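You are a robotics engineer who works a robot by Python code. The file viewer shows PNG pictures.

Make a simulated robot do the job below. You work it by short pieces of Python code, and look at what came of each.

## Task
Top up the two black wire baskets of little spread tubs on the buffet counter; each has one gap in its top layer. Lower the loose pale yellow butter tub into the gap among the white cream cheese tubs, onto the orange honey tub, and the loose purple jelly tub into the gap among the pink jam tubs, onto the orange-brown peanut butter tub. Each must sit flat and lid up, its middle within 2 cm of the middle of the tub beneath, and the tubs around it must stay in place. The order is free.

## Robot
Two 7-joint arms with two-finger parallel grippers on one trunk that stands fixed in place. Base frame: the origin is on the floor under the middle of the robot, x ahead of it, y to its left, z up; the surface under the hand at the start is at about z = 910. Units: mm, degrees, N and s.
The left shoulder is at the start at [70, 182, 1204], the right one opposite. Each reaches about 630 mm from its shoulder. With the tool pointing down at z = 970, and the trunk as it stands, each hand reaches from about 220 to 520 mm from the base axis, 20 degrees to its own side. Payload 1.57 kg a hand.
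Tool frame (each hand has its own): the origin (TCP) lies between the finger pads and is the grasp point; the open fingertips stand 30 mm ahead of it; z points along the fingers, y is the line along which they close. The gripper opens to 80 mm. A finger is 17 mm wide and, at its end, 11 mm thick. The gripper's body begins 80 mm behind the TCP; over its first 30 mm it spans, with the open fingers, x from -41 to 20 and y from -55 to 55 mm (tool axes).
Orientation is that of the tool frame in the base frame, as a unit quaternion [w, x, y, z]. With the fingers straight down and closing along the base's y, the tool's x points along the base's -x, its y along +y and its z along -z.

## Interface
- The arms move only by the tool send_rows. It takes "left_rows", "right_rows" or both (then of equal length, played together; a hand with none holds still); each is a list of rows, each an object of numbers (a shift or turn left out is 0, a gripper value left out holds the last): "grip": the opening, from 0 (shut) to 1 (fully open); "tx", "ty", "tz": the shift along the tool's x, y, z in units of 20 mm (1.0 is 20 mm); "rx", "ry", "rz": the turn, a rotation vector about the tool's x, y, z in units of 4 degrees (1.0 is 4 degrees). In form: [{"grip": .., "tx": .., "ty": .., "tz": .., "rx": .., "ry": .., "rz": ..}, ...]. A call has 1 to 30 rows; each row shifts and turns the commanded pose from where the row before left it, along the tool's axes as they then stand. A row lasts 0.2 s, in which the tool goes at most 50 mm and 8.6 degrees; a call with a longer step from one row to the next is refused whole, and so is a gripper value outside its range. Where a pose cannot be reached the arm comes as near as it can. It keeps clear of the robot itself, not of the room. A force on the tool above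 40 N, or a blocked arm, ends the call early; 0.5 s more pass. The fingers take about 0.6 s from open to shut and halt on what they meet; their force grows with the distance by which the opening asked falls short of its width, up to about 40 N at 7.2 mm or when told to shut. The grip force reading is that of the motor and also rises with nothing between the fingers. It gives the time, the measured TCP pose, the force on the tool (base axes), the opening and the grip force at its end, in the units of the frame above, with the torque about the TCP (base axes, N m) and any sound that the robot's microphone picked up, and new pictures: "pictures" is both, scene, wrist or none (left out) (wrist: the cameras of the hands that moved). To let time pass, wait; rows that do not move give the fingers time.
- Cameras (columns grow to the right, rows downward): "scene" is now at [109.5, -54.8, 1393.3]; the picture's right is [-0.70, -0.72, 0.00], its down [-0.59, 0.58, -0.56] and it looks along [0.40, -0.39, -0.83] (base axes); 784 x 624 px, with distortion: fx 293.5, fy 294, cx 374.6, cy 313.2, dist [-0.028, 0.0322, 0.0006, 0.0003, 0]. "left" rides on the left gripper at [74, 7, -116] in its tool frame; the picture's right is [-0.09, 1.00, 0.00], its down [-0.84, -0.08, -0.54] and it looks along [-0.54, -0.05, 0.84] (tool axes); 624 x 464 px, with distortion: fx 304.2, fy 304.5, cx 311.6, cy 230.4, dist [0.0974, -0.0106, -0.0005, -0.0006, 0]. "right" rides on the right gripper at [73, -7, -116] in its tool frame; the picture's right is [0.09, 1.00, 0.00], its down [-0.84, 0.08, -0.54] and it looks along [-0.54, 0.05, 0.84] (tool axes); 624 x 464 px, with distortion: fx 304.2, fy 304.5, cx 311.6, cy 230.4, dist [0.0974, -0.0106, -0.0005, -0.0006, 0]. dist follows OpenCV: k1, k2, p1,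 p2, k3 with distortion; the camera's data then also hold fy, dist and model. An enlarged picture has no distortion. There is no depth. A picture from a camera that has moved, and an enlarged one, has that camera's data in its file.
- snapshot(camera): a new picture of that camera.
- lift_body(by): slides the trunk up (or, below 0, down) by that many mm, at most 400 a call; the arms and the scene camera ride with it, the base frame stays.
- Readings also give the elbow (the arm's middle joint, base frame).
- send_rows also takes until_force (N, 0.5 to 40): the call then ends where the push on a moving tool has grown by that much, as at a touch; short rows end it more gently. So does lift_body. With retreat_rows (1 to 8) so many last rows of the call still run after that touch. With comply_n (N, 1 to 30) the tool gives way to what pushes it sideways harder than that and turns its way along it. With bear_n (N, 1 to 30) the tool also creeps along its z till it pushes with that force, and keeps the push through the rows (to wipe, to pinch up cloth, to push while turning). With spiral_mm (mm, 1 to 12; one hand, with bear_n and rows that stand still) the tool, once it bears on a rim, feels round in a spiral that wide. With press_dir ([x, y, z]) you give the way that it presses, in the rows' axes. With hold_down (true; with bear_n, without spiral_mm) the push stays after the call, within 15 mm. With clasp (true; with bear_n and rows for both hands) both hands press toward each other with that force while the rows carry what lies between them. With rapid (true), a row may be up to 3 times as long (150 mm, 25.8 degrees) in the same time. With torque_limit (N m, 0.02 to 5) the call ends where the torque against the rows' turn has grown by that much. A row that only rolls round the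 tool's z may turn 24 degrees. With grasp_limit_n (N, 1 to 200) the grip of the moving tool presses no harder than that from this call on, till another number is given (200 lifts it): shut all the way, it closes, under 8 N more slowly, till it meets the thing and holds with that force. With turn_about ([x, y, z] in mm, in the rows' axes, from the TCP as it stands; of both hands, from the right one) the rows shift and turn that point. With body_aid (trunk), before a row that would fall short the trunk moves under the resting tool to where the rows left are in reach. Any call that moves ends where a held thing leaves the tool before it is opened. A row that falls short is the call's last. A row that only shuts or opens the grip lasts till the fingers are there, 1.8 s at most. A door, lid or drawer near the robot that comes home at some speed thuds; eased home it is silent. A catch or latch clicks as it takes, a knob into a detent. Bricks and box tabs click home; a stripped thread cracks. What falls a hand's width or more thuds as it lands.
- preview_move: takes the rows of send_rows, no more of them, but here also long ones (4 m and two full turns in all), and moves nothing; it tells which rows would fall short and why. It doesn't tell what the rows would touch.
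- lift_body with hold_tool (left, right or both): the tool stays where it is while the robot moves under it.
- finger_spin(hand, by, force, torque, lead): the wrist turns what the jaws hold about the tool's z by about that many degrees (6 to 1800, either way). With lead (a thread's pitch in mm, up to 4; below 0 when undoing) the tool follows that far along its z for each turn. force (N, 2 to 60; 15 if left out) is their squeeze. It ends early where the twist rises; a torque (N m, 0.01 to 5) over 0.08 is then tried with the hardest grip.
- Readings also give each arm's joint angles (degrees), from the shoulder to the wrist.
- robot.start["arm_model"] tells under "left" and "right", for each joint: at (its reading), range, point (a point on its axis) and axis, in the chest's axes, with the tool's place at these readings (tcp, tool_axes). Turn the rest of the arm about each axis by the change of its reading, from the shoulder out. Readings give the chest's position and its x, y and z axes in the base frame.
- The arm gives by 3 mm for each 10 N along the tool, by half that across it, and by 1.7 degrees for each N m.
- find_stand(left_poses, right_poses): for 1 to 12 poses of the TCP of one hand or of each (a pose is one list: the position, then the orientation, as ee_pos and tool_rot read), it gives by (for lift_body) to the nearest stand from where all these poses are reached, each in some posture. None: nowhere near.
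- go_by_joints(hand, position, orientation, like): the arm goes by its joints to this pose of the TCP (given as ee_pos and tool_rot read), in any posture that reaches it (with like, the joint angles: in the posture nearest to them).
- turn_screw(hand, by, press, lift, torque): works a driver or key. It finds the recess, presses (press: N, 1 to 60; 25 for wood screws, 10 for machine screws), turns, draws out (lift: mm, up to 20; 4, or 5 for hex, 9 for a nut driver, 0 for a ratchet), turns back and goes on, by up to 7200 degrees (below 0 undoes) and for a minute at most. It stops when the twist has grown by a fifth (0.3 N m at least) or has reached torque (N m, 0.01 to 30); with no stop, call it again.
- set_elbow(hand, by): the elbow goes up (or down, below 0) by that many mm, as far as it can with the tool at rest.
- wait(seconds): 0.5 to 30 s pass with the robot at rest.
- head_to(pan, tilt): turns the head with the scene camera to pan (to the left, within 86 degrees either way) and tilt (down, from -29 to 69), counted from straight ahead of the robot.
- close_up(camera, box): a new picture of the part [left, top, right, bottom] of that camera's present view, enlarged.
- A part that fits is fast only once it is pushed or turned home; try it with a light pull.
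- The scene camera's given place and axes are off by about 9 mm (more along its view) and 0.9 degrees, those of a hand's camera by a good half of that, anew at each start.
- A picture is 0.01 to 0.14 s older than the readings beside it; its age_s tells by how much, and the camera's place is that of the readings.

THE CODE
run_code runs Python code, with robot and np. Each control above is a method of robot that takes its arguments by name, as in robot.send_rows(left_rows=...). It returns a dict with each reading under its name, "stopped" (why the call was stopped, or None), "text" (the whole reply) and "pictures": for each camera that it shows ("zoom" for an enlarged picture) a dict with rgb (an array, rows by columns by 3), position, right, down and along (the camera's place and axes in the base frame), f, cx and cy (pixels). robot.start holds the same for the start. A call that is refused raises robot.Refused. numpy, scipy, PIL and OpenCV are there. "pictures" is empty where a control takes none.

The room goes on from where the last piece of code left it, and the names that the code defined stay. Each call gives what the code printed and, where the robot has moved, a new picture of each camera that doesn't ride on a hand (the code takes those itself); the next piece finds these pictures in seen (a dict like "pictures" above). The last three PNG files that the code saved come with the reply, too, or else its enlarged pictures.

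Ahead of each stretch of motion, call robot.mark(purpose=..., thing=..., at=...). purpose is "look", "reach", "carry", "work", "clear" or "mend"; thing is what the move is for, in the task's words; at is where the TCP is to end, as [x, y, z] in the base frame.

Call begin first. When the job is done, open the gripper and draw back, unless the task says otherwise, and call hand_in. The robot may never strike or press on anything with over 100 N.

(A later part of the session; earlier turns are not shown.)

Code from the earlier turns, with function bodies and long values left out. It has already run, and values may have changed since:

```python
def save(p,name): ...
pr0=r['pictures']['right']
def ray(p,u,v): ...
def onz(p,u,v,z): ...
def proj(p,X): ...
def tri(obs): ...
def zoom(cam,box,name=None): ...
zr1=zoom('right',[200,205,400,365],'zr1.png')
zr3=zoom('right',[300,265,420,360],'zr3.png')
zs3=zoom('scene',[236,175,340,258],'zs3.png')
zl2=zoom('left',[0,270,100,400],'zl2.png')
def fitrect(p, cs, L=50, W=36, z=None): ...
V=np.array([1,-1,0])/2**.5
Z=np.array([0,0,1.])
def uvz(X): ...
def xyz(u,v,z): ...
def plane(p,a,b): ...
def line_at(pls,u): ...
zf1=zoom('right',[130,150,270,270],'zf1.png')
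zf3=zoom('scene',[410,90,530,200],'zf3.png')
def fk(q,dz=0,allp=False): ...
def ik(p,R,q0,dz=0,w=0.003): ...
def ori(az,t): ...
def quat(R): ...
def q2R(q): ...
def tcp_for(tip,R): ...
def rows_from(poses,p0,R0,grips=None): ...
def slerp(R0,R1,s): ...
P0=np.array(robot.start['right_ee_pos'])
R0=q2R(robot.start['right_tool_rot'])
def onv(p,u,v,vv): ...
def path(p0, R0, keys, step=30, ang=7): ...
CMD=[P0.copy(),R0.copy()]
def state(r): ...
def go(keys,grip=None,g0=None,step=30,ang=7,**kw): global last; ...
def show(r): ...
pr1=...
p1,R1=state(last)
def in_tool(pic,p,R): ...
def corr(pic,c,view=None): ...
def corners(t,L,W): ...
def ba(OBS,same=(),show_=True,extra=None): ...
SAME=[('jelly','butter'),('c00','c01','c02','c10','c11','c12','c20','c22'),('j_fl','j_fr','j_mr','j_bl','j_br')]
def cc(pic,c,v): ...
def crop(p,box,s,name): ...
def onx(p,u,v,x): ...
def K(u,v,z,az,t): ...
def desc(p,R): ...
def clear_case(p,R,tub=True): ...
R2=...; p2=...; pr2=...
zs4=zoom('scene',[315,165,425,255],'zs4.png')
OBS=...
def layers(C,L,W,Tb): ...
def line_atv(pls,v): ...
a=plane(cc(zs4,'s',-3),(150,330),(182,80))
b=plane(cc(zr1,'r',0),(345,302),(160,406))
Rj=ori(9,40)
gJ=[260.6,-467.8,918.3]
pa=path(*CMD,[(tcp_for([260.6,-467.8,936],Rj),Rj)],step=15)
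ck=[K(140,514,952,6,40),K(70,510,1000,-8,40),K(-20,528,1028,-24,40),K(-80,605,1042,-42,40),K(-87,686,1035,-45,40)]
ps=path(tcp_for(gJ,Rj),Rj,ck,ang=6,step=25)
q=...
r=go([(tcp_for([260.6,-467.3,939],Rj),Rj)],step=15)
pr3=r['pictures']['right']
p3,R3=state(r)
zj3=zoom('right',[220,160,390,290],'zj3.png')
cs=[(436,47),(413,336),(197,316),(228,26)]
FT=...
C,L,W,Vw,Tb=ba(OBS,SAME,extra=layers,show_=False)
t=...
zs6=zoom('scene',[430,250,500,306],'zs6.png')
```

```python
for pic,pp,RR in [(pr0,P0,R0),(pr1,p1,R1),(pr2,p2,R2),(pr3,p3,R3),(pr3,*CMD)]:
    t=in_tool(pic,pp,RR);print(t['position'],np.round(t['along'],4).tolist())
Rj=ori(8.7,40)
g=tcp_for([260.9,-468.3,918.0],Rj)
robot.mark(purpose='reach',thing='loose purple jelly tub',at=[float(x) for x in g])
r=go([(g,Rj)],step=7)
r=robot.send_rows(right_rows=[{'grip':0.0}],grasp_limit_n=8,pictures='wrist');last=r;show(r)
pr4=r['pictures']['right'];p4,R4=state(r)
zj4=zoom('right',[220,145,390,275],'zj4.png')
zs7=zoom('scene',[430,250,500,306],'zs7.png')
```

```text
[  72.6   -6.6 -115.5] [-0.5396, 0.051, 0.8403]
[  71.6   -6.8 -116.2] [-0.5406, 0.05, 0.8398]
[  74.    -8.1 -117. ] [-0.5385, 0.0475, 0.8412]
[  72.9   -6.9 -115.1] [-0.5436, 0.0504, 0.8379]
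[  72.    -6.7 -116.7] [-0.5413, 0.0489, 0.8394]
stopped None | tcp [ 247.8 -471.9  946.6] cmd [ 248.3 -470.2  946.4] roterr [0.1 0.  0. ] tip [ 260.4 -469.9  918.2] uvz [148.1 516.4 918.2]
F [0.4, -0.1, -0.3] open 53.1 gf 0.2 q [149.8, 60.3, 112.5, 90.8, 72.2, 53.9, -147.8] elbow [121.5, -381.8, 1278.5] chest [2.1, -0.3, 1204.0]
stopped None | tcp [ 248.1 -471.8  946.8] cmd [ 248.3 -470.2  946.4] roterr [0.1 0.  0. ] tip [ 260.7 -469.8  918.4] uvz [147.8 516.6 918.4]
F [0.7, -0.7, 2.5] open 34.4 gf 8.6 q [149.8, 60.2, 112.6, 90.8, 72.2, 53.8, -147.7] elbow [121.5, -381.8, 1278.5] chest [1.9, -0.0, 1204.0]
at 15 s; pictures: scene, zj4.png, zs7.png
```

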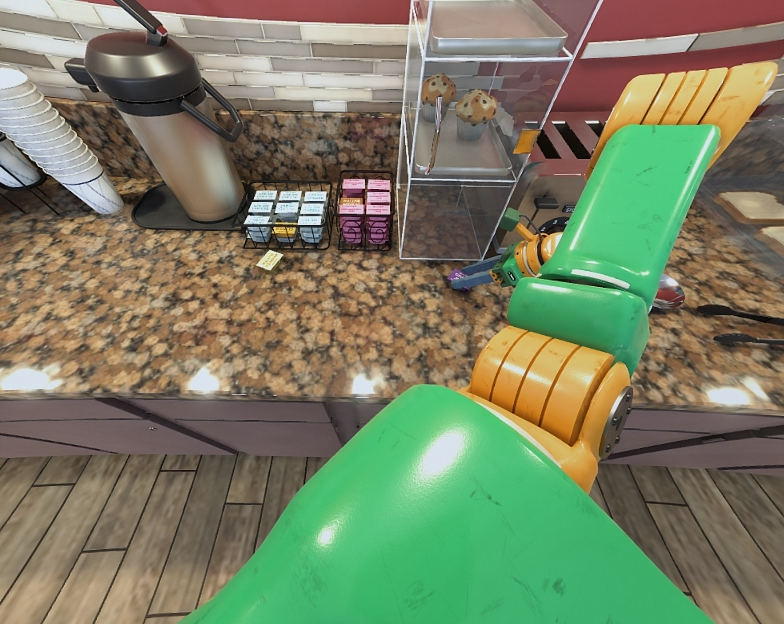

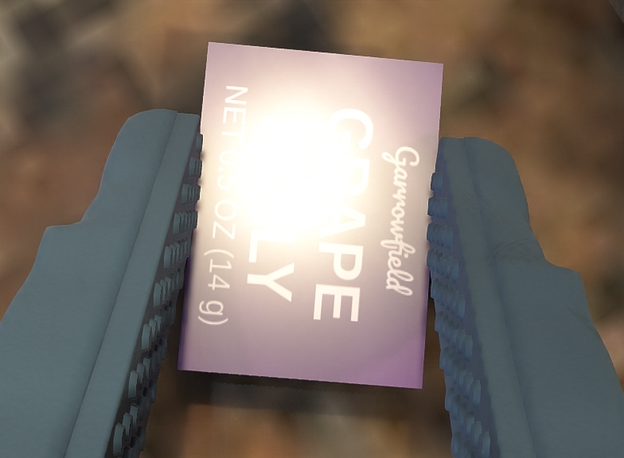

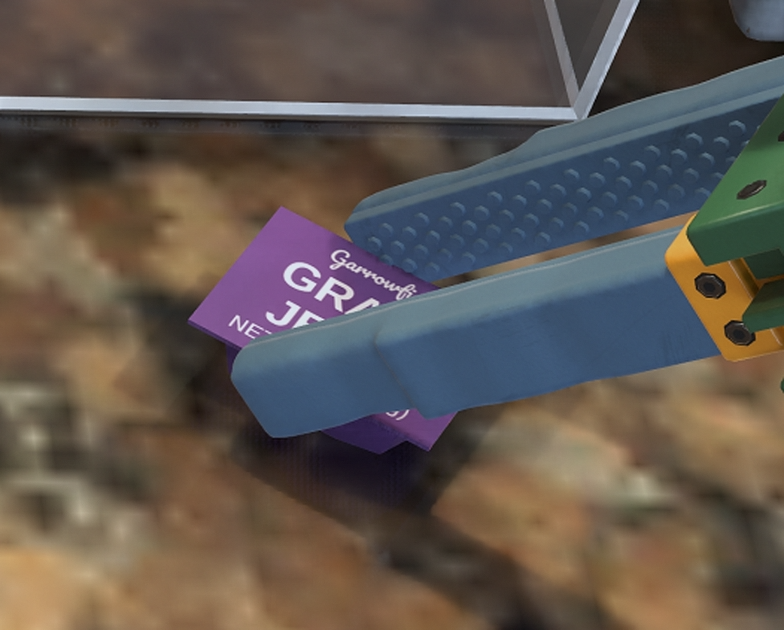

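```python
def sim(ps,q0,dz=0,pr=False):
    q=np.array(q0,float);Q=[q]
    for p,R in ps:
        q,e=ik(p,R,q,dz,w=0.02);Q.append(q)
        if pr: print(desc(p,R),q,round(e,1),np.round(clear_case(p,R)))
    Q=np.array(Q);return np.abs(Q[:,5]).min(),np.abs(np.diff(Q,axis=0)).max(0)
for a1,a2,a3 in [(-8,-24,-42),(0,-10,-25),(2,-5,-18)]:
    ck=[K(142,514,955,7,40),K(70,510,1005,a1,40),K(-25,535,1042,a2,40),K(-85,615,1052,a3,40),K(-87,686,1035,-45,40)]
    ps=path(*CMD,ck,ang=4,step=18)
    print(len(ps),sim(ps,last['right_joint angles']),np.min([clear_case(*a) for a in ps],0),robot.preview_move(right_rows=rows_from(ps[-29:]+[K(-87,690,985,-45,40)],*CMD))['text'])
```

```text
27 (np.float64(14.69160910811935), array([ 6.8,  4.9,  5.8,  8.3, 14.9,  5.2, 22.1])) [29.3 16.2] every row is in reach
28 (np.float64(19.470676526211648), array([ 5.3,  4.2,  4.7,  7.9,  5.8,  3.4, 12.5])) [13.2 16.2] every row is in reach
29 (np.float64(27.359042842493572), array([ 4.5,  4.2,  4.1,  6.3,  3.3,  2.4, 10.4])) [ 7.3 16.2] every row is in reach
at 15 s; pictures: scene
```

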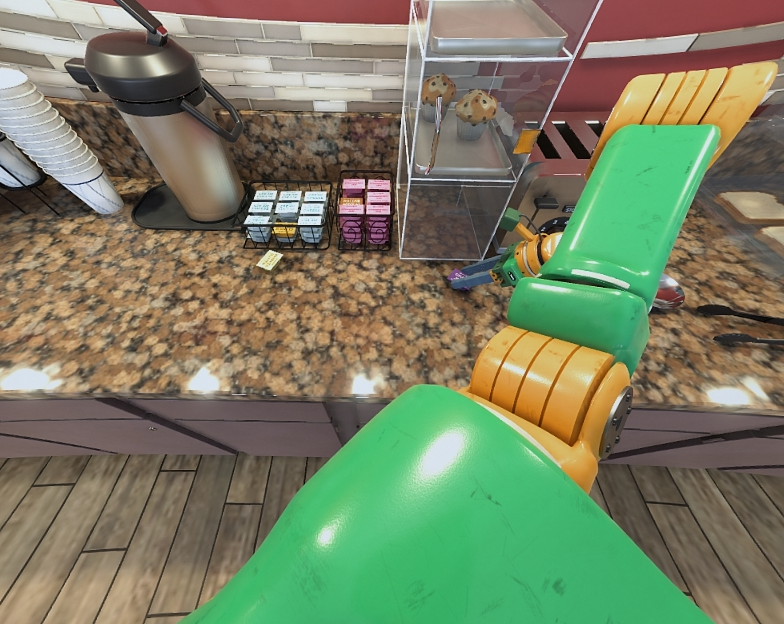

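```python
best=[]
for a2 in (-12,-16,-20):
  for a3 in (-32,-38):
    ck=[K(142,514,955,7,40),K(70,508,1005,-3,40),K(-35,532,1042,a2,40),K(-92,615,1052,a3,40),K(-87,686,1035,-45,40)]
    ps=path(*CMD,ck,ang=4,step=18)
    s=sim(ps,last['right_joint angles']);cl=np.min([clear_case(*a) for a in ps],0)
    print(a2,a3,len(ps),s,cl)
    if cl[0]>25 and len(ps)<30: best.append((s[1].max(),ck,ps))
_,ck,ps=min(best,key=lambda b:b[0])
tx=robot.preview_move(right_rows=rows_from(ps+[K(-87,690,985,-45,40)],*CMD))['text'];print(_,tx)
if 'every row' in tx:
    robot.mark(purpose='carry',thing='loose purple jelly tub',at=[float(x) for x in K(-87,688,985,-45,40)[0]])
    r=go(ck,ang=4,step=18)
    pr5=r['pictures']['right'];save(pr5,'r5.png');p5,R5=state(r)
    zj5=zoom('right',[195,115,455,310],'zj5.png')
    zs8=zoom('scene',[305,140,425,240],'zs8.png')
```

```text
-12 -32 27 (np.float64(18.63063628911639), array([ 5.7,  4.5,  4.7,  8.9,  8.7,  4. , 16.6])) [25.1 16.2]
-12 -38 28 (np.float64(16.847867112881936), array([ 6.1,  4.8,  5.4,  8.5,  9.6,  4.4, 17.8])) [26.1 16.2]
-16 -32 27 (np.float64(17.909186088521665), array([ 5.5,  4.5,  4.6,  8.9,  9.3,  4.1, 16.4])) [28.8 16.2]
-16 -38 27 (np.float64(16.460036530233285), array([ 6.6,  4.9,  5.7,  8.5, 10.8,  4.3, 20.2])) [30.2 16.2]
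-20 -32 27 (np.float64(17.16377193843372), array([ 5.5,  4.5,  4.6,  8.9, 10. ,  4.5, 15.8])) [30.8 16.2]
-20 -38 27 (np.float64(15.703307745480807), array([ 6.3,  4.6,  5.5,  8.5, 12.3,  4.6, 19.2])) [30.8 16.2]
15.84728267705583 every row is in reach
stopped None | tcp [ 536.9 -413.9 1063.5] cmd [ 537.6 -414.5 1063.4] roterr [ 0.  -0.1  0.1] tip [ 546.  -422.9 1035.1] uvz [ -87.1  685.1 1035.1]
F [-0.3, -0.1, -0.4] open 34.4 gf 8.4 q [105.1, -3.5, 115.3, 55.5, 65.0, 39.3, -2.0] elbow [284.8, -187.2, 1252.4] chest [4.4, 0.1, 1204.5]
at 21 s; pictures: scene, r5.png, zj5.png, zs8.png
```

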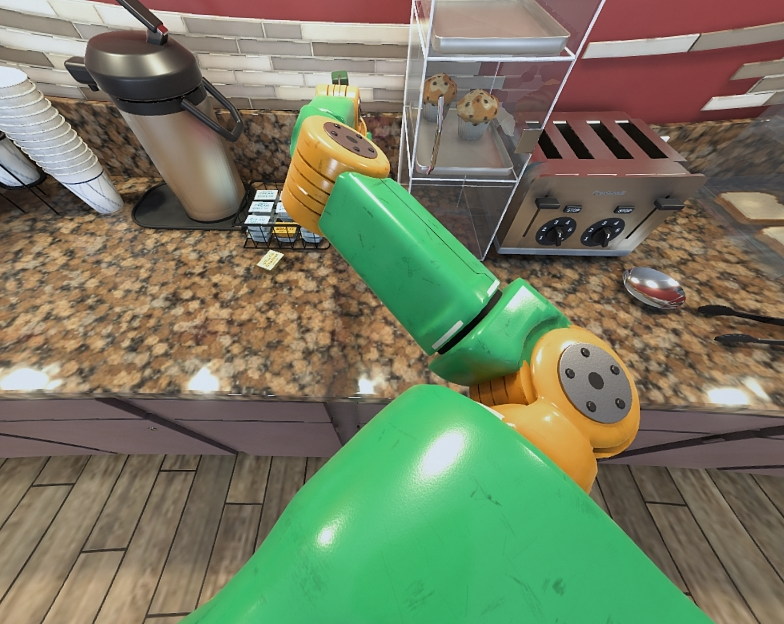

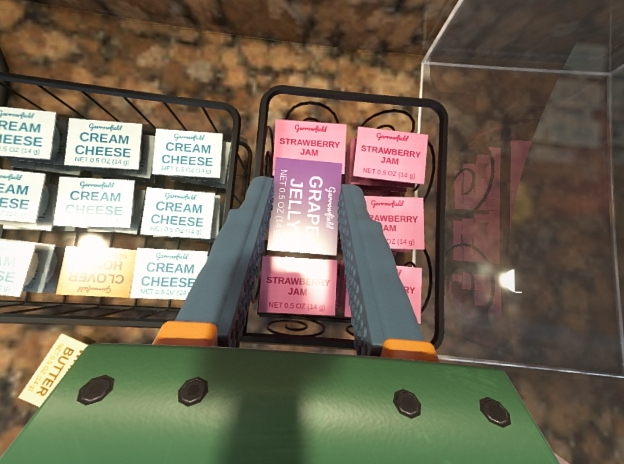

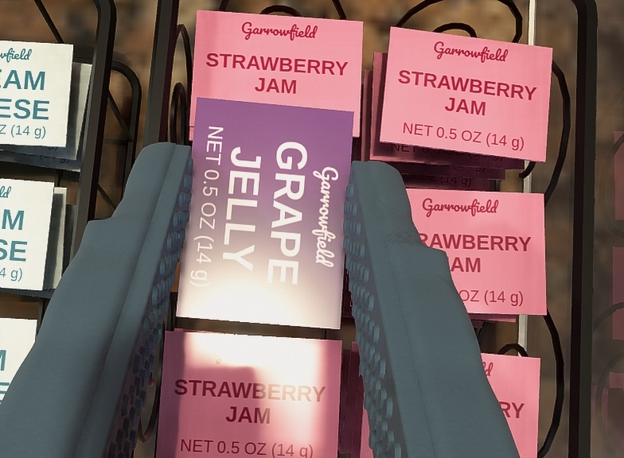

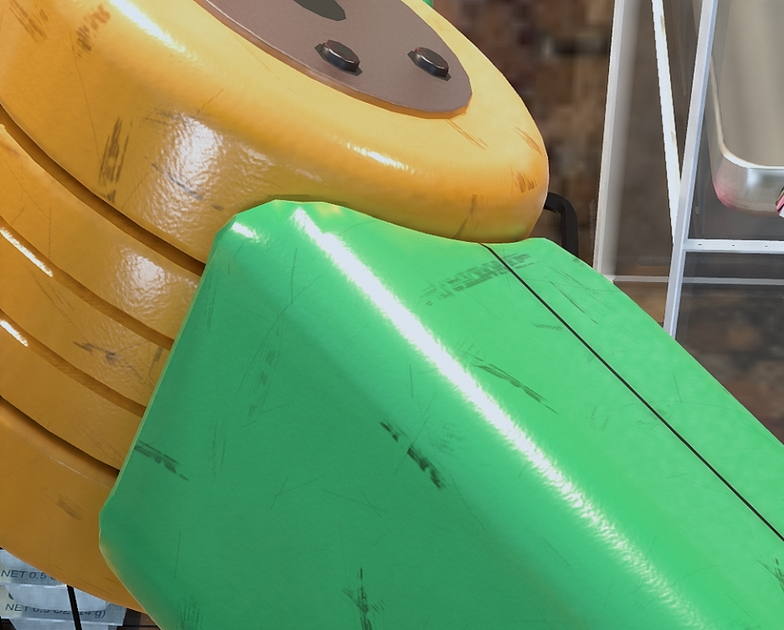

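```python
zc1=zoom('right',[0,160,230,335],'zc1.png')
zc2=zoom('right',[235,75,395,195],'zc2.png')
zc3=zoom('right',[225,235,385,355],'zc3.png')
```

```text
at 21 s; pictures: zc1.png, zc2.png, zc3.png
```

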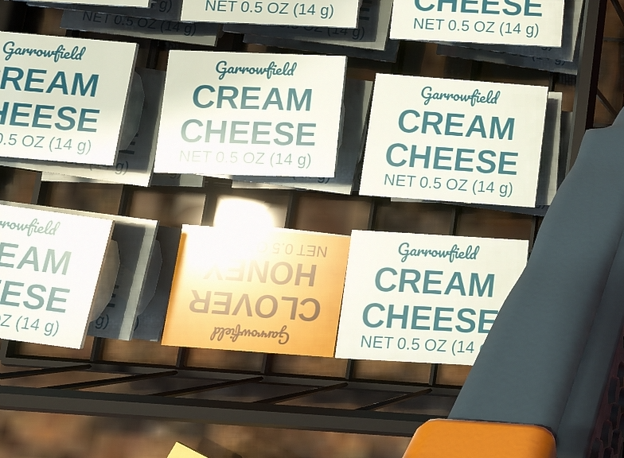

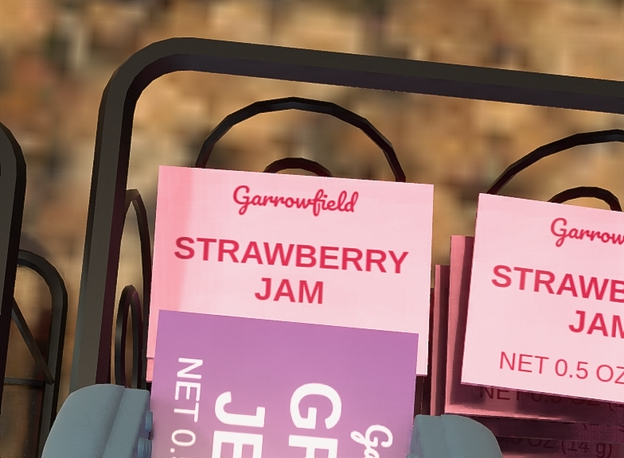

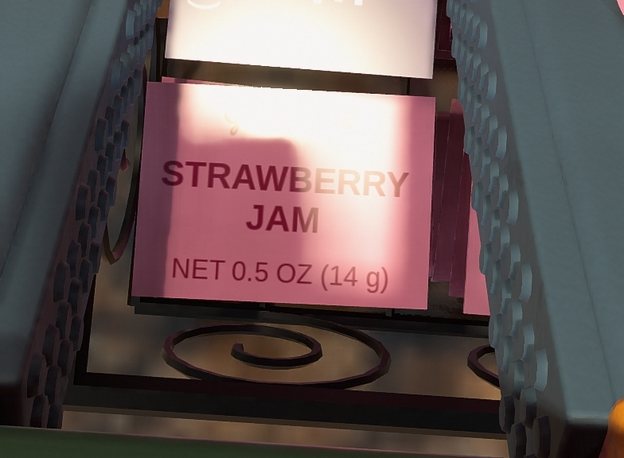

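```python
OBS+=[('held','r',5,zj5,[(353,111),(341,328),(175,316),(198,97)]),
('j_bl','r',5,zc2,[(160,165),(433,185),(427,375),(147,357)]),
('j_br','r',5,zj5,[(391,27),(552,48),(546,161),(380,142)]),
('j_mr','r',5,zj5,[None,(544,194),(546,315),None]),
('j_fr','r',5,zj5,[None,(540,358),None,None]),
('j_fl','r',5,zc3,[(147,82),(435,97),(428,310),(132,296)]),
('c11','r',5,zc1,[(170,50),(347,56),(334,177),(153,172)]),
('c12','r',5,zc1,[(376,73),(547,87),(535,207),(359,194)]),
('c22','r',5,zc1,[(351,230),(529,240),None,(335,357)]),
('c20','r',5,zc1,[None,(113,221),(83,348),None]),
('c10','r',5,zc1,[None,(137,43),(114,166),None]),
('honey','r',5,zc1,[None,(162,345),(183,225),None])]
C,L,W,Vw,Tb=ba(OBS,SAME,extra=layers)
print(Vw[5])
for n in ('held','j_bl','j_fl','j_mr','pb'): print(n,np.array([uvz(c) for c in corners(Tb[n],L,W)])[:,:2].round(1).tolist())
c5=cc(zc2,'r',5)
print('rim inner/outer',[uvz(onz(c5,*c,z)) for c,z in [((110,380),1001),((110,380),1007),((70,380),1007),((132,130),1001),((97,130),1007)]])
c5=cc(zj5,'r',5)
print('finger outer',[uvz(onz(c5,*c,z)) for c,z in [((131,167),1049),((404,185),1049)]])
```

```text
cost 151.4970999837111 406 L,W 49.89440584365654 35.99204263983809
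{'r': [3.65, 1.57, -0.17, 0.35, -0.26, -0.38], 's': [3.55, 3.04, 6.21, -0.15, 0.35, -0.76], 'l': [-1.88, 4.8, 6.03, 0.07, 0.37, 0.27]}
jelly [ 304.5 -418.6  924.2 -171.5] uvz [ 80.7 511.3 924.2] sd [0.6 0.6 1.1 0.2]
butter [ 580.1 -210.2  924.2  112.8] uvz [-261.5  558.8  924.2] sd [1.2 0.9 1.1 0.4]
honey [ 621.2 -282.   944.5   45. ] uvz [-239.9  638.7  944.5] sd [1.2 0.9 1.1 0.4]
c22 [ 582.7 -324.8  960.7 -133.5] uvz [-182.4  641.7  960.7] sd [1.  0.8 1.1 0.4]
c20 [ 663.3 -240.8  960.9 -137. ] uvz [-298.8  639.2  960.9] sd [1.4 1.  1.1 0.6]
c10 [ 699.9 -274.5  960.7 -134.2] uvz [-300.8  689.   960.7] sd [1.4 1.  1.1 0.4]
pb [ 552.6 -423.6  977.    45.3] uvz [-91.2 690.3 977. ] sd [1.  0.8 1.1 0.5]
j_fl [ 515.3 -391.9  993.4 -133.1] uvz [-87.3 641.5 993.4] sd [0.8 0.7 1.  0.3]
j_fr [ 475.9 -432.2  993.4 -135. ] uvz [-30.9 642.1 993.4] sd [0.8 0.6 1.  0.5]
c00 [ 732.4 -307.7  960.8 -132.3] uvz [-300.3  735.4  960.8] sd [1.6 1.1 1.1 0.7]
c01 [ 689.9 -348.8  960.8 -131.5] uvz [-241.2  734.5  960.8] sd [1.4 1.  1.1 0.6]
c02 [ 647.8 -391.9  960.8 -131.7] uvz [-180.9  735.1  960.8] sd [1.3 1.  1.1 0.5]
c11 [ 658.  -317.6  960.8 -131.6] uvz [-240.7  689.9  960.8] sd [1.2 0.9 1.1 0.4]
c12 [ 615.  -357.2  960.7 -133.8] uvz [-182.3  687.4  960.7] sd [1.1 0.8 1.1 0.4]
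jelly2 [ 261.7 -468.1  924.1 -171.2] uvz [145.9 516.  924.1] sd [0.6 0.6 1.  0.3]
j_bl [ 583.4 -459.6  993.3 -133.1] uvz [-87.6 737.5 993.3] sd [1.  0.8 1.  0.3]
j_br [ 542.5 -499.5  993.4 -136.5] uvz [-30.4 736.8 993.4] sd [0.9 0.8 1.  0.4]
j_mr [ 508.6 -466.   993.3 -132. ] uvz [-30.1 689.2 993.3] sd [0.8 0.7 1.  0.4]
held [ 546.9 -422.7 1039.4  135.4] uvz [ -87.8  685.6 1039.4] sd [0.9 0.7 1.3 0.4]
[-0.3  0.   0.4 -0.   0.  -0.1]
held [[-70.0, 710.7], [-69.7, 660.8], [-105.7, 660.5], [-106.0, 710.4]]
j_bl [[-113.1, 754.6], [-63.2, 756.3], [-62.0, 720.3], [-111.9, 718.7]]
j_fl [[-112.8, 658.7], [-62.9, 660.3], [-61.8, 624.3], [-111.6, 622.7]]
j_mr [[-55.9, 705.8], [-6.1, 708.4], [-4.2, 672.5], [-54.1, 669.9]]
pb [[-66.2, 672.4], [-116.0, 672.1], [-116.2, 708.1], [-66.4, 708.4]]
rim inner/outer [array([-116.8,  711.6, 1001. ]), array([-116. ,  709.8, 1007. ]), array([-122.5,  709.1, 1007. ]), array([-117.6,  756.8, 1001. ]), array([-122.6,  752.9, 1007. ])]
finger outer [array([-117.3,  690.2, 1049. ]), array([ -59.4,  691.8, 1049. ])]
at 21 s; pictures: none, as the robot has not moved
```

```python
robot.mark(purpose='carry',thing='loose purple jelly tub',at=[float(x) for x in K(-84.2,690.1,988.9,-45,40)[0]])
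r=go([K(-84.2,690.1,1020,-45,40),K(-84.2,690.1,1006,-45,40)],step=7)
pr6=r['pictures']['right'];p6,R6=state(r)
zj6=zoom('right',[185,90,455,350],'zj6.png')
zj7=zoom('right',[210,140,400,282],'zj7.png')
```

```text
stopped None | tcp [ 538.2 -418.6 1033.4] cmd [ 538.5 -419.4 1034.4] roterr [ 0.  -0.1  0.1] tip [ 547.3 -427.6 1005. ] uvz [ -84.6  689.4 1005. ]
F [0.8, -0.6, -0.5] open 34.4 gf 9.2 q [101.0, -2.0, 117.0, 54.3, 66.9, 35.5, -2.6] elbow [286.2, -195.9, 1235.9] chest [4.5, -0.3, 1204.5]
at 23 s; pictures: scene, zj6.png, zj7.png
```

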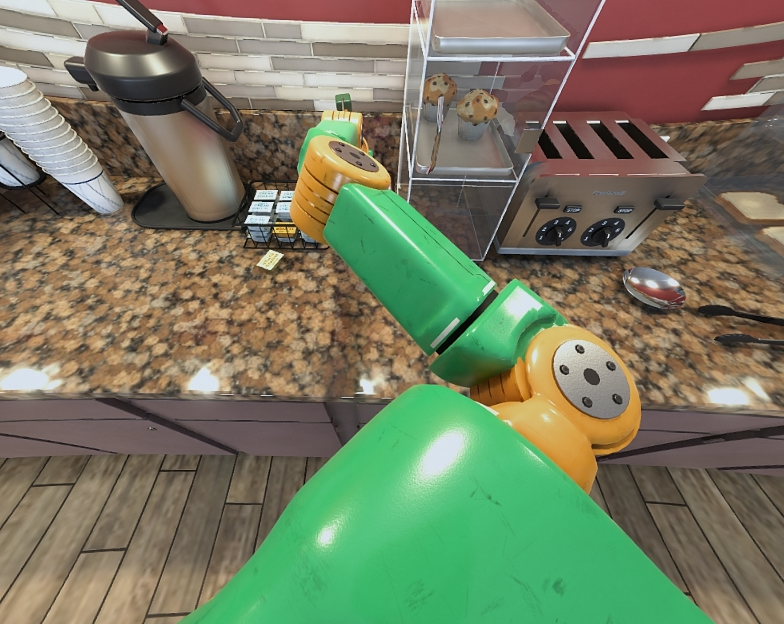

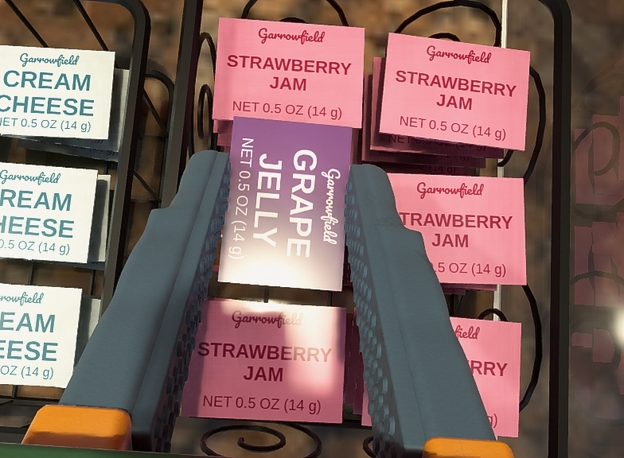

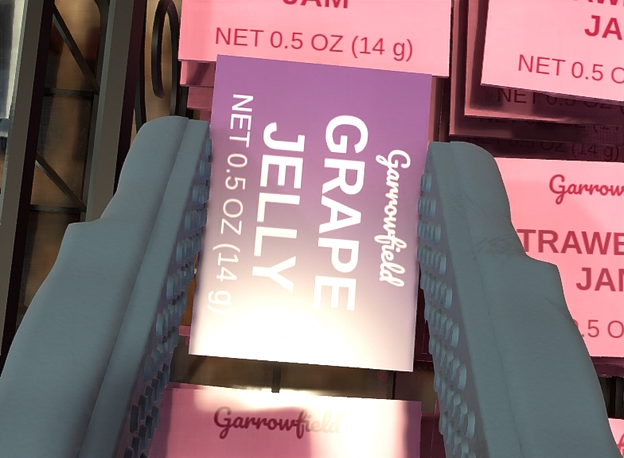

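```python
OBS+=[('held6','r',6,zj7,[(432,74),(413,372),(189,353),(217,55)]),
('j_bl','r',6,zj6,[(219,17),(365,27),(361,128),(213,118)]),
('j_br','r',6,zj6,[(389,33),(530,52),(525,151),(379,133)]),
('j_mr','r',6,zj6,[None,(524,178),(526,285),None]),
('j_fr','r',6,zj6,[None,(521,323),(518,436),None]),
('j_fl','r',6,zj6,[None,(346,308),(342,423),None])]
C,L,W,Vw,Tb=ba(OBS,SAME,extra=layers,show_=False)
print(Vw[6],L,W)
for n in ('held6','j_bl','j_fl','j_mr','pb'): print(n,uvz(Tb[n][:3]),np.array([uvz(c) for c in corners(Tb[n],L,W)])[:,:2].round(1).tolist())
c5=cc(zj7,'r',6)
print('rim inner/outer',[uvz(onz(c5,*c,z)) for c,z in [((133,110),1001),((133,110),1007),((98,110),1007),((87,215),1007)]])
print('finger outer',[uvz(onz(c5,*c,z)) for c,z in [((130,150),1019),((503,178),1019)]])
crop(zj7,(40,0,260,300),3,'a.png')
```

```text
[-0.5  0.7  0.3 -0.1 -0.  -0. ] 49.919473748005366 36.00529415671673
held6 [ -84.9  689.7 1010. ] [[-67.0, 714.7], [-66.8, 664.8], [-102.8, 664.6], [-103.0, 714.6]]
j_bl [-87.3 738.1 993.4] [[-112.8, 755.3], [-62.9, 756.9], [-61.7, 720.9], [-111.6, 719.3]]
j_fl [-87.1 642.  993.5] [[-112.6, 659.2], [-62.7, 660.7], [-61.6, 624.8], [-111.5, 623.2]]
j_mr [-29.8 689.6 993.4] [[-55.6, 706.3], [-5.8, 708.8], [-4.0, 672.8], [-53.8, 670.3]]
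pb [-91.  690.8 977.1] [[-65.9, 672.9], [-115.9, 672.7], [-116.0, 708.7], [-66.1, 708.9]]
rim inner/outer [array([-117.4,  706.5, 1001. ]), array([-116.4,  704.7, 1007. ]), array([-122.1,  704.1, 1007. ]), array([-122. ,  686.2, 1007. ])]
finger outer [array([-114. ,  694.6, 1019. ]), array([ -55.9,  695.6, 1019. ])]
at 23 s; pictures: a.png
```

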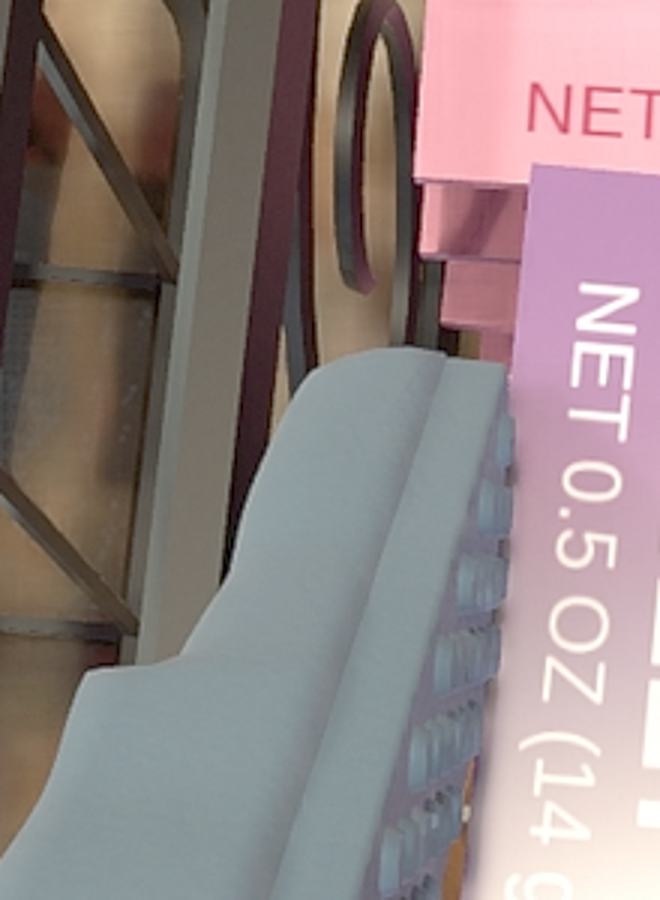

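```python
r=go([K(-85,690.3,1002,-45,40),K(-85,690.3,989.6,-45,40)],step=3,until_force=3)
pr7=r['pictures']['right'];p7,R7=state(r)
zj8=zoom('right',[185,85,465,360],'zj8.png')
zj9=zoom('right',[210,140,400,282],'zj9.png')
```

```text
stopped None | tcp [ 539.3 -419.  1017.9] cmd [ 539.2 -419.  1018. ] roterr [ 0.  -0.1  0.1] tip [ 548.4 -428.   989.5] uvz [-85.1 690.4 989.5]
F [-0.5, 0.2, -0.3] open 34.4 gf 9.0 q [98.5, -1.4, 117.7, 53.2, 67.7, 33.7, -2.3] elbow [286.9, -195.8, 1225.8] chest [4.5, -0.1, 1204.5]
at 25 s; pictures: scene, zj8.png, zj9.png
```

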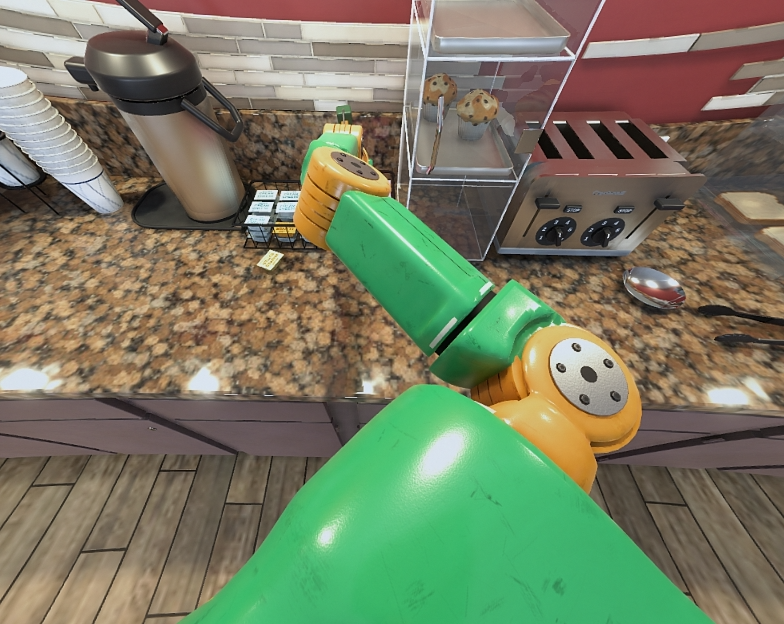

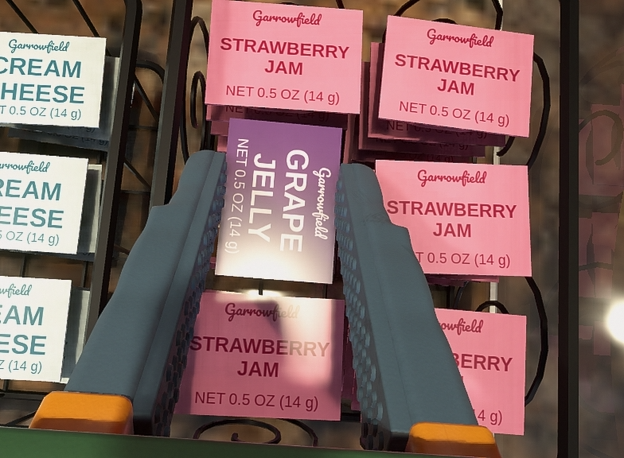

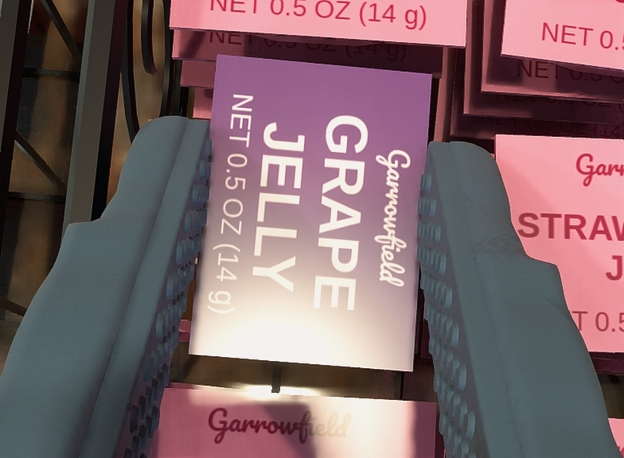

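```python
a=fitrect(corr(zj9,C['r']),[(432,74),(413,372),(189,353),(217,55)],L,W)
b=fitrect(corr(zj8,C['r']),[(387,15),(534,34),(529,137),(378,118)],L,W)
print(uvz(a[:3]),uvz(b[:3]),uvz(onz(corr(zj9,C['r']),495,135,993.4)))
if a[2]-b[2]<2:
    robot.mark(purpose='clear',thing='purple jelly tub',at=[float(x) for x in K(-85,688,1030,-45,40)[0]])
    r=robot.send_rows(right_rows=[{'grip':0.48},{}],pictures='wrist');last=r;show(r)
    zj10=zoom('right',[210,140,400,282],'zj10.png')
```

```text
[-84.4 690.6 993.6] [-29.7 737.1 994.1] [-55.2 706.1 993.4]
stopped None | tcp [ 539.2 -419.2 1018.3] cmd [ 539.2 -419.  1018. ] roterr [ 0.  -0.1  0.1] tip [ 548.3 -428.2  989.9] uvz [-84.9 690.5 989.9]
F [0.0, -0.1, -0.1] open 38.4 gf 0.1 q [98.5, -1.3, 117.6, 52.9, 67.6, 33.9, -2.1] elbow [287.8, -198.5, 1227.4] chest [4.3, 0.0, 1204.5]
at 25 s; pictures: scene, zj10.png
```

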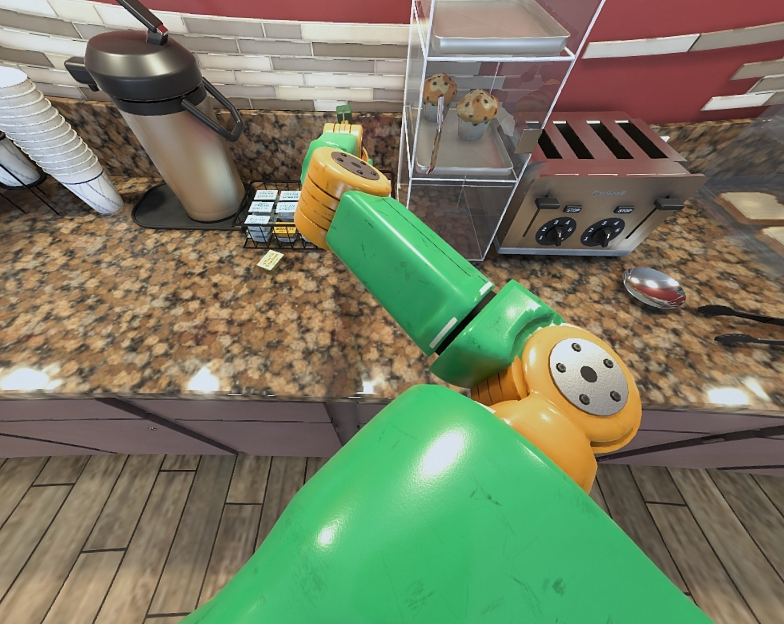

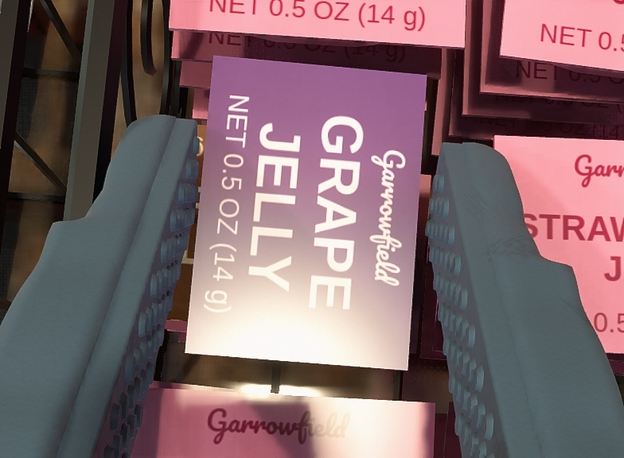

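```python
robot.mark(purpose='clear',thing='purple jelly tub',at=[float(x) for x in K(-85,688,1032,-45,40)[0]])
r=go([K(-85,690.3,1010,-45,40),K(-85,688,1032,-45,40)],step=6)
pr8=r['pictures']['right'];save(pr8,'r8.png')
zj11=zoom('right',[195,115,455,330],'zj11.png')
zc4=zoom('right',[0,160,230,335],'zc4.png')
```

```text
stopped None | tcp [ 537.7 -417.8 1061.1] cmd [ 537.6 -417.4 1060.4] roterr [ 0.  -0.1  0.1] tip [ 546.8 -426.8 1032.7] uvz [ -84.9  688.5 1032.7]
F [-0.5, 0.2, 0.3] open 38.4 gf 0.1 q [104.3, -2.9, 114.8, 54.6, 65.6, 39.5, -2.0] elbow [285.6, -192.1, 1251.6] chest [4.3, 0.1, 1204.5]
at 27 s; pictures: scene, r8.png, zj11.png, zc4.png
```

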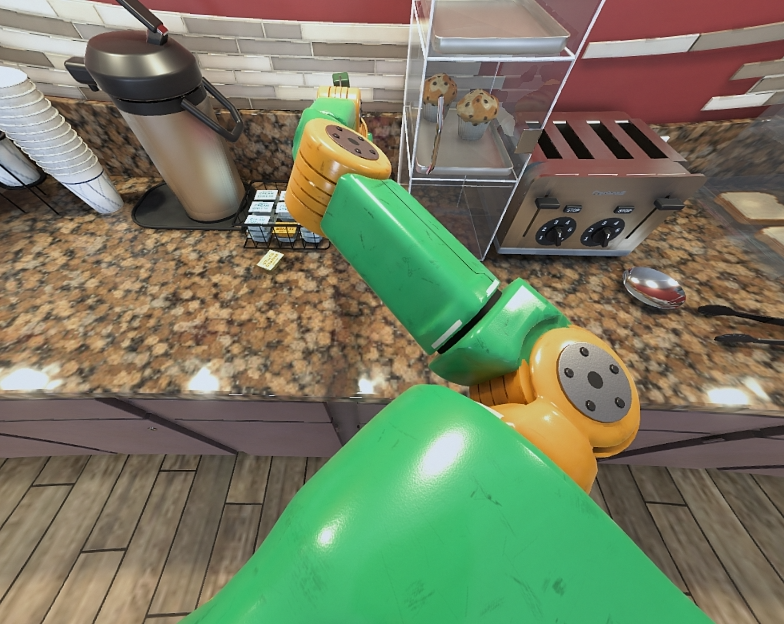

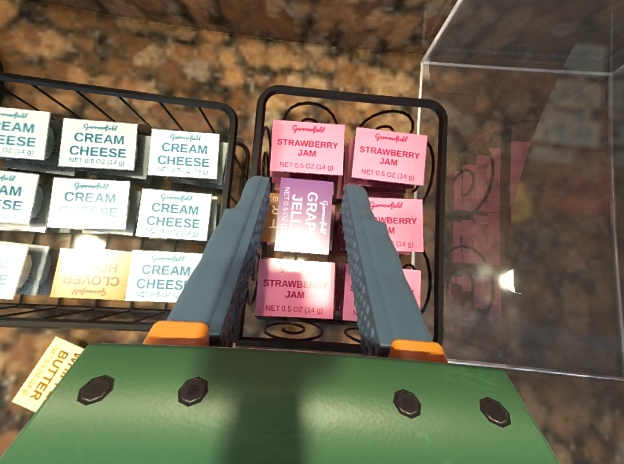

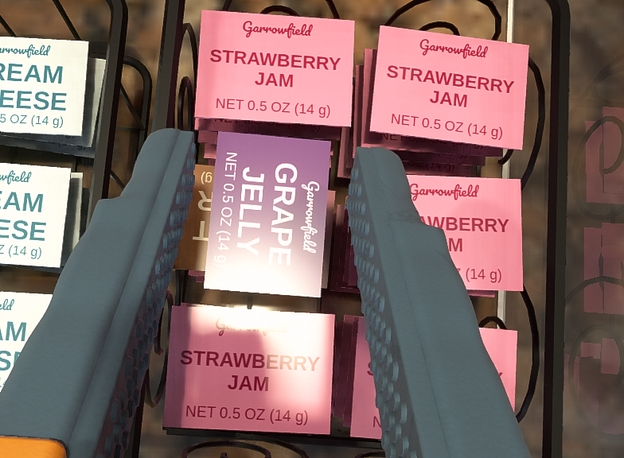

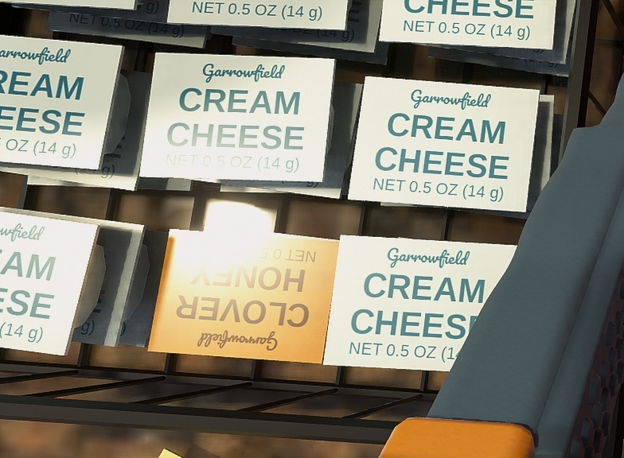

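```python
c8=corr(zj11,C['r'])
a=fitrect(c8,[(331,141),(321,297),(204,288),(218,131)],L,W);print('jelly',uvz(a[:3]),a[3:])
for n,cs in [('j_bl',[(202,10),(355,20),(351,127),(194,117)]),('j_fl',[(172,306),(335,314),(330,435),(163,428)])]:
    a=fitrect(c8,cs,L,W);print(n,uvz(a[:3]),a[3:])
# fingertip corners: hand camera ray x scene ray, in tool frame derived from the camera pose
tz=corr(in_tool(zj3,p3,R3),C['r'])
for nm,hp,sp in [('top',(501,90),(400,128)),('low',(483,186),(443,198))]:
    X,e=tri([(cc(zj3,'r',3),*hp),(cc(zs6,'s',-3),*sp)]);print(nm,X,R3.T@(X-p3),e)
for hp,sp in [((436,47),(283,209)),((228,26),(188,322)),((197,316),(429,452))]:
    print('lid',tri([(cc(zj3,'r',3),*hp),(cc(zs6,'s',-3),*sp)]))
for nm,hp,sp in [('top',(415,90),(403,574)),('low',(421,197),(345,549))]:
    X,e=tri([(cc(zf1,'r',0),*hp),(cc(zf3,'s',-2),*sp)]);print(nm,R0.T@(X-P0),e)
pls=[plane(cc(zs3,'s',-2),(0,378),(640,385)),plane(cc(zr3,'r',0),(175,203),(430,427)),plane(cc(zl2,'l',-1),(0,252),(180,318)),plane(cc(zc1,'r',5),(5,399),(410,426))]
for u in (-210,-270): print(line_at(pls,u))
crop(zc1,(0,320,450,458),2,'a.png')
```

```text
jelly [-85.1 690.6 994.2] [135.3   0.2]
j_bl [-86.7 737.8 994.8] [-133.3    0.4]
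j_fl [-86.7 642.  994.9] [-133.3    0.3]
top [ 276.6 -491.2  949.5] [ 8.1 26.2 31.1] [0.3, 0.3]
low [ 264.6 -493.3  938.6] [-8.4 26.4 31.5] [0.5, 0.5]
lid (array([ 289.2, -482.1,  924.6]), [0.2, 0.2])
lid (array([ 284. , -446.6,  924.4]), [0.4, 0.4])
lid (array([ 234.7, -454. ,  924.6]), [0.4, 0.4])
top [  7.  -40.5  31.5] [0.5, 0.5]
low [-10.3 -40.9  33.2] [0.6, 0.6]
[-210.   609.2  976.1]
[-270.   608.6  975.8]
at 27 s; pictures: a.png
```

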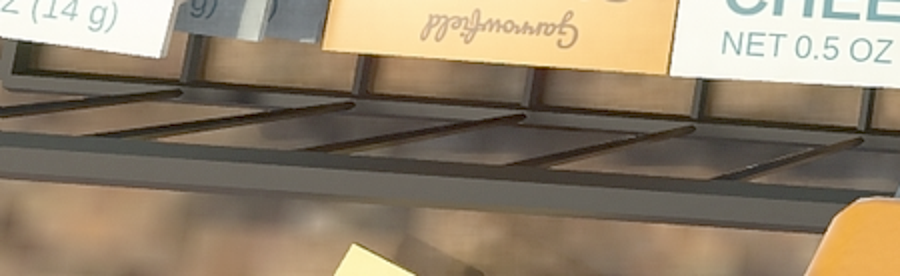

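```python
TB=51;DZ=-65
ak=[K(-160,625,1036,-18,45),K(-256,551,943-DZ,22.8,TB)]
pa=path(*CMD,ak,ang=4.5,step=20)
print(len(pa),sim(pa,last['right_joint angles'],pr=True))
def up(k): return (k[0]-Z*DZ,k[1])
gB=K(-260,558.2,920.5,22.8,TB)
ck=[K(-258,553,955,20,TB),K(-252,560,995,0,TB),K(-244,605,1012,-28,TB),K(-240.6,637.5,1000,-41,TB)]
ps=path(*gB,ck,ang=4,step=18)
print(len(ps),robot.preview_move(right_rows=rows_from(pa[1::2]+[pa[-1],up(gB)]+[up(k) for k in ps[1::2]]+[up(K(-240.6,637.5,962,-41,TB))],*CMD))['text'])
q=np.array(last['right_joint angles'])
for p,R in pa: q,e=ik(p,R,q,w=0.02)
print(sim([gB]+ps+[K(-240.6,637.5,962,-41,TB)],q,DZ,pr=True))
```

```text
[ -90.9  682.9 1032.7] az -43 tilt 40 [104.7  -3.6 116.1  55.7  66.4  38.4  -4.7] 0.0 [52. 14.]
[-100.9  674.3 1033.6] az -39 tilt 41 [107.7  -6.  120.1  61.8  69.3  34.9 -13. ] 0.0 [56. 14.]
[-112.5  664.4 1034.4] az -35 tilt 42 [111.2  -7.8 124.8  67.7  73.   31.3 -22.9] 0.0 [61. 15.]
[-124.   654.8 1035. ] az -31 tilt 43 [114.6  -8.6 129.6  72.6  77.2  28.2 -33.1] 0.0 [67. 15.]
[-135.2  645.4 1035.4] az -27 tilt 43 [117.7  -8.8 134.1  76.6  82.1  25.7 -43.9] 0.0 [73. 15.]
[-146.1  636.4 1035.7] az -23 tilt 44 [120.3  -8.7 137.9  80.   88.1  24.2 -55.2] 0.0 [79. 15.]
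[-156.7  627.7 1035.9] az -19 tilt 45 [122.   -8.8 140.3  82.8  94.8  24.4 -66.1] 0.0 [83. 15.]
[-167.   619.3 1035.9] az -15 tilt 45 [123.   -9.1 141.4  84.9 100.9  26.2 -75.4] 0.0 [88. 15.]
[-177.2  611.  1035.2] az -11 tilt 46 [123.4  -9.3 142.   86.5 105.6  28.8 -82.9] 0.0 [92. 14.]
[-187.4  602.9 1033.8] az -7 tilt 47 [123.4  -9.5 142.4  87.6 109.   31.6 -89.1] 0.0 [94. 14.]
[-197.4  595.  1031.8] az -3 tilt 47 [123.1  -9.5 142.9  88.2 111.5  34.5 -94.3] 0.0 [96. 15.]
[-207.2  587.4 1029.2] az 2 tilt 48 [122.6  -9.2 143.3  88.3 113.1  37.3 -98.8] 0.0 [98. 13.]
[-216.9  580.  1026.1] az 6 tilt 48 [ 121.9   -8.8  143.8   88.   114.1   40.1 -102.6] 0.0 [99. 10.]
[-226.3  572.8 1022.6] az 10 tilt 49 [ 120.9   -8.1  144.4   87.1  114.5   42.7 -106. ] 0.0 [102.   9.]
[-235.5  566.  1018.6] az 14 tilt 50 [ 119.7   -7.3  144.9   85.8  114.4   45.1 -108.9] 0.0 [105.  13.]
[-244.5  559.4 1014.3] az 18 tilt 50 [ 118.2   -6.4  145.4   83.9  113.8   47.5 -111.4] 0.0 [108.  16.]
[-251.8  554.  1010.4] az 21 tilt 51 [ 116.7   -5.6  145.7   81.9  113.1   49.5 -113.1] 0.0 [111.  19.]
[-256.  551. 1008.] az 23 tilt 51 [ 115.8   -5.   145.9   80.6  112.6   50.6 -114. ] 0.0 [114.  21.]
18 (np.float64(24.239741071373764), array([ 3.5,  2.4,  4.8,  6.1,  6.8,  3.6, 11.2]))
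20 right hand would fall short: row 16, 17, 18, 19, 20, 21 (row 16: the arm would meet the robot's body; short by 7.0 mm and 6.0 degrees; another posture of the arm reaches the last pose; with body_aid the robot looks for a place from which the rows are in reach)
[-260.   558.2  920.5] az 23 tilt 51 [ 110.1   -3.5  146.    74.9  114.6   49.7 -114.3] 0.0 [115.  10.]
[-259.4  556.5  929.9] az 22 tilt 51 [ 112.3   -4.6  145.8   77.2  114.3   49.6 -113.6] 0.0 [116.  12.]
[-258.5  553.9  944.7] az 21 tilt 51 [ 115.7   -6.3  145.4   80.5  113.8   49.3 -112.3] 0.0 [117.  14.]
[-257.9  553.2  957.5] az 19 tilt 51 [ 118.6   -8.1  145.2   83.1  113.6   48.2 -110.3] 0.0 [119.  15.]
[-257.1  554.3  967.4] az 15 tilt 51 [ 121.1  -10.6  145.3   85.9  114.9   45.4 -107.9] 0.0 [124.  14.]
[-256.1  555.5  976.1] az 12 tilt 51 [ 123.3  -13.   145.6   88.1  115.9   42.4 -105.2] 0.0 [130.  14.]
[-255.   556.8  983.6] az 8 tilt 51 [ 125.1  -15.2  145.9   89.7  116.6   39.3 -102.1] 0.0 [136.  13.]
[-253.7  558.2  989.6] az 4 tilt 51 [126.4 -17.5 146.   90.8 117.   36.2 -98.4] 0.0 [143.  12.]
[-252.3  559.7  994.2] az 1 tilt 51 [127.3 -19.8 146.   91.5 117.1  33.  -94.3] 0.0 [151.  12.]
[-250.9  561.8  997.8] az -3 tilt 51 [127.9 -21.8 146.   91.6 116.4  29.7 -89.4] 0.0 [158.  11.]
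[-249.7  565.5 1001.1] az -7 tilt 51 [127.9 -22.  146.   89.7 112.1  26.6 -82.3] 3.3 [165.   8.]
[-248.6  570.7 1004.1] az -10 tilt 51 [127.5 -22.  146.   87.  105.5  23.3 -72.9] 5.8 [172.   5.]
[-247.7  577.  1006.8] az -14 tilt 51 [126.8 -22.  146.   83.8  96.   20.1 -60.4] 6.9 [176.   0.]
[-246.7  584.  1009.1] az -18 tilt 51 [125.8 -22.  146.   80.2  82.2  17.3 -43.7] 6.7 [180.   0.]
[-245.8  591.4 1010.7] az -21 tilt 51 [124.5 -22.  146.   76.3  63.9  15.7 -22.3] 5.2 [184.   0.]
[-244.9  599.  1011.7] az -25 tilt 51 [123.  -22.  146.   72.3  43.5  15.7   0.9] 2.5 [187.   0.]
[-243.8  606.4 1012. ] az -29 tilt 51 [120.9 -22.  145.3  68.   27.4  17.9  20.2] 0.0 [191.   0.]
[-242.8  614.6 1010.2] az -32 tilt 51 [116.6 -22.  140.9  61.2  22.9  23.   29.9] 0.0 [194.   0.]
[-241.8  623.9 1006.6] az -36 tilt 51 [111.1 -21.  135.1  52.4  21.7  29.3  37.3] 0.0 [197.   0.]
[-241.1  632.4 1002.6] az -39 tilt 51 [105.9 -18.5 130.5  42.3  20.   35.8  43.9] 0.0 [200.   0.]
[-240.6  637.5 1000. ] az -41 tilt 51 [102.4 -15.7 127.9  33.9  18.8  40.8  48.1] 0.0 [201.   0.]
[-240.6  637.5  962. ] az -41 tilt 51 [ 96.7 -15.9 126.2  33.8  18.2  36.8  52.2] 0.0 [201.   0.]
(np.float64(15.687514301971055), array([ 5.7,  2.7,  5.8, 10.1, 20.3,  6.5, 23.2]))
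at 27 s; pictures: scene
```

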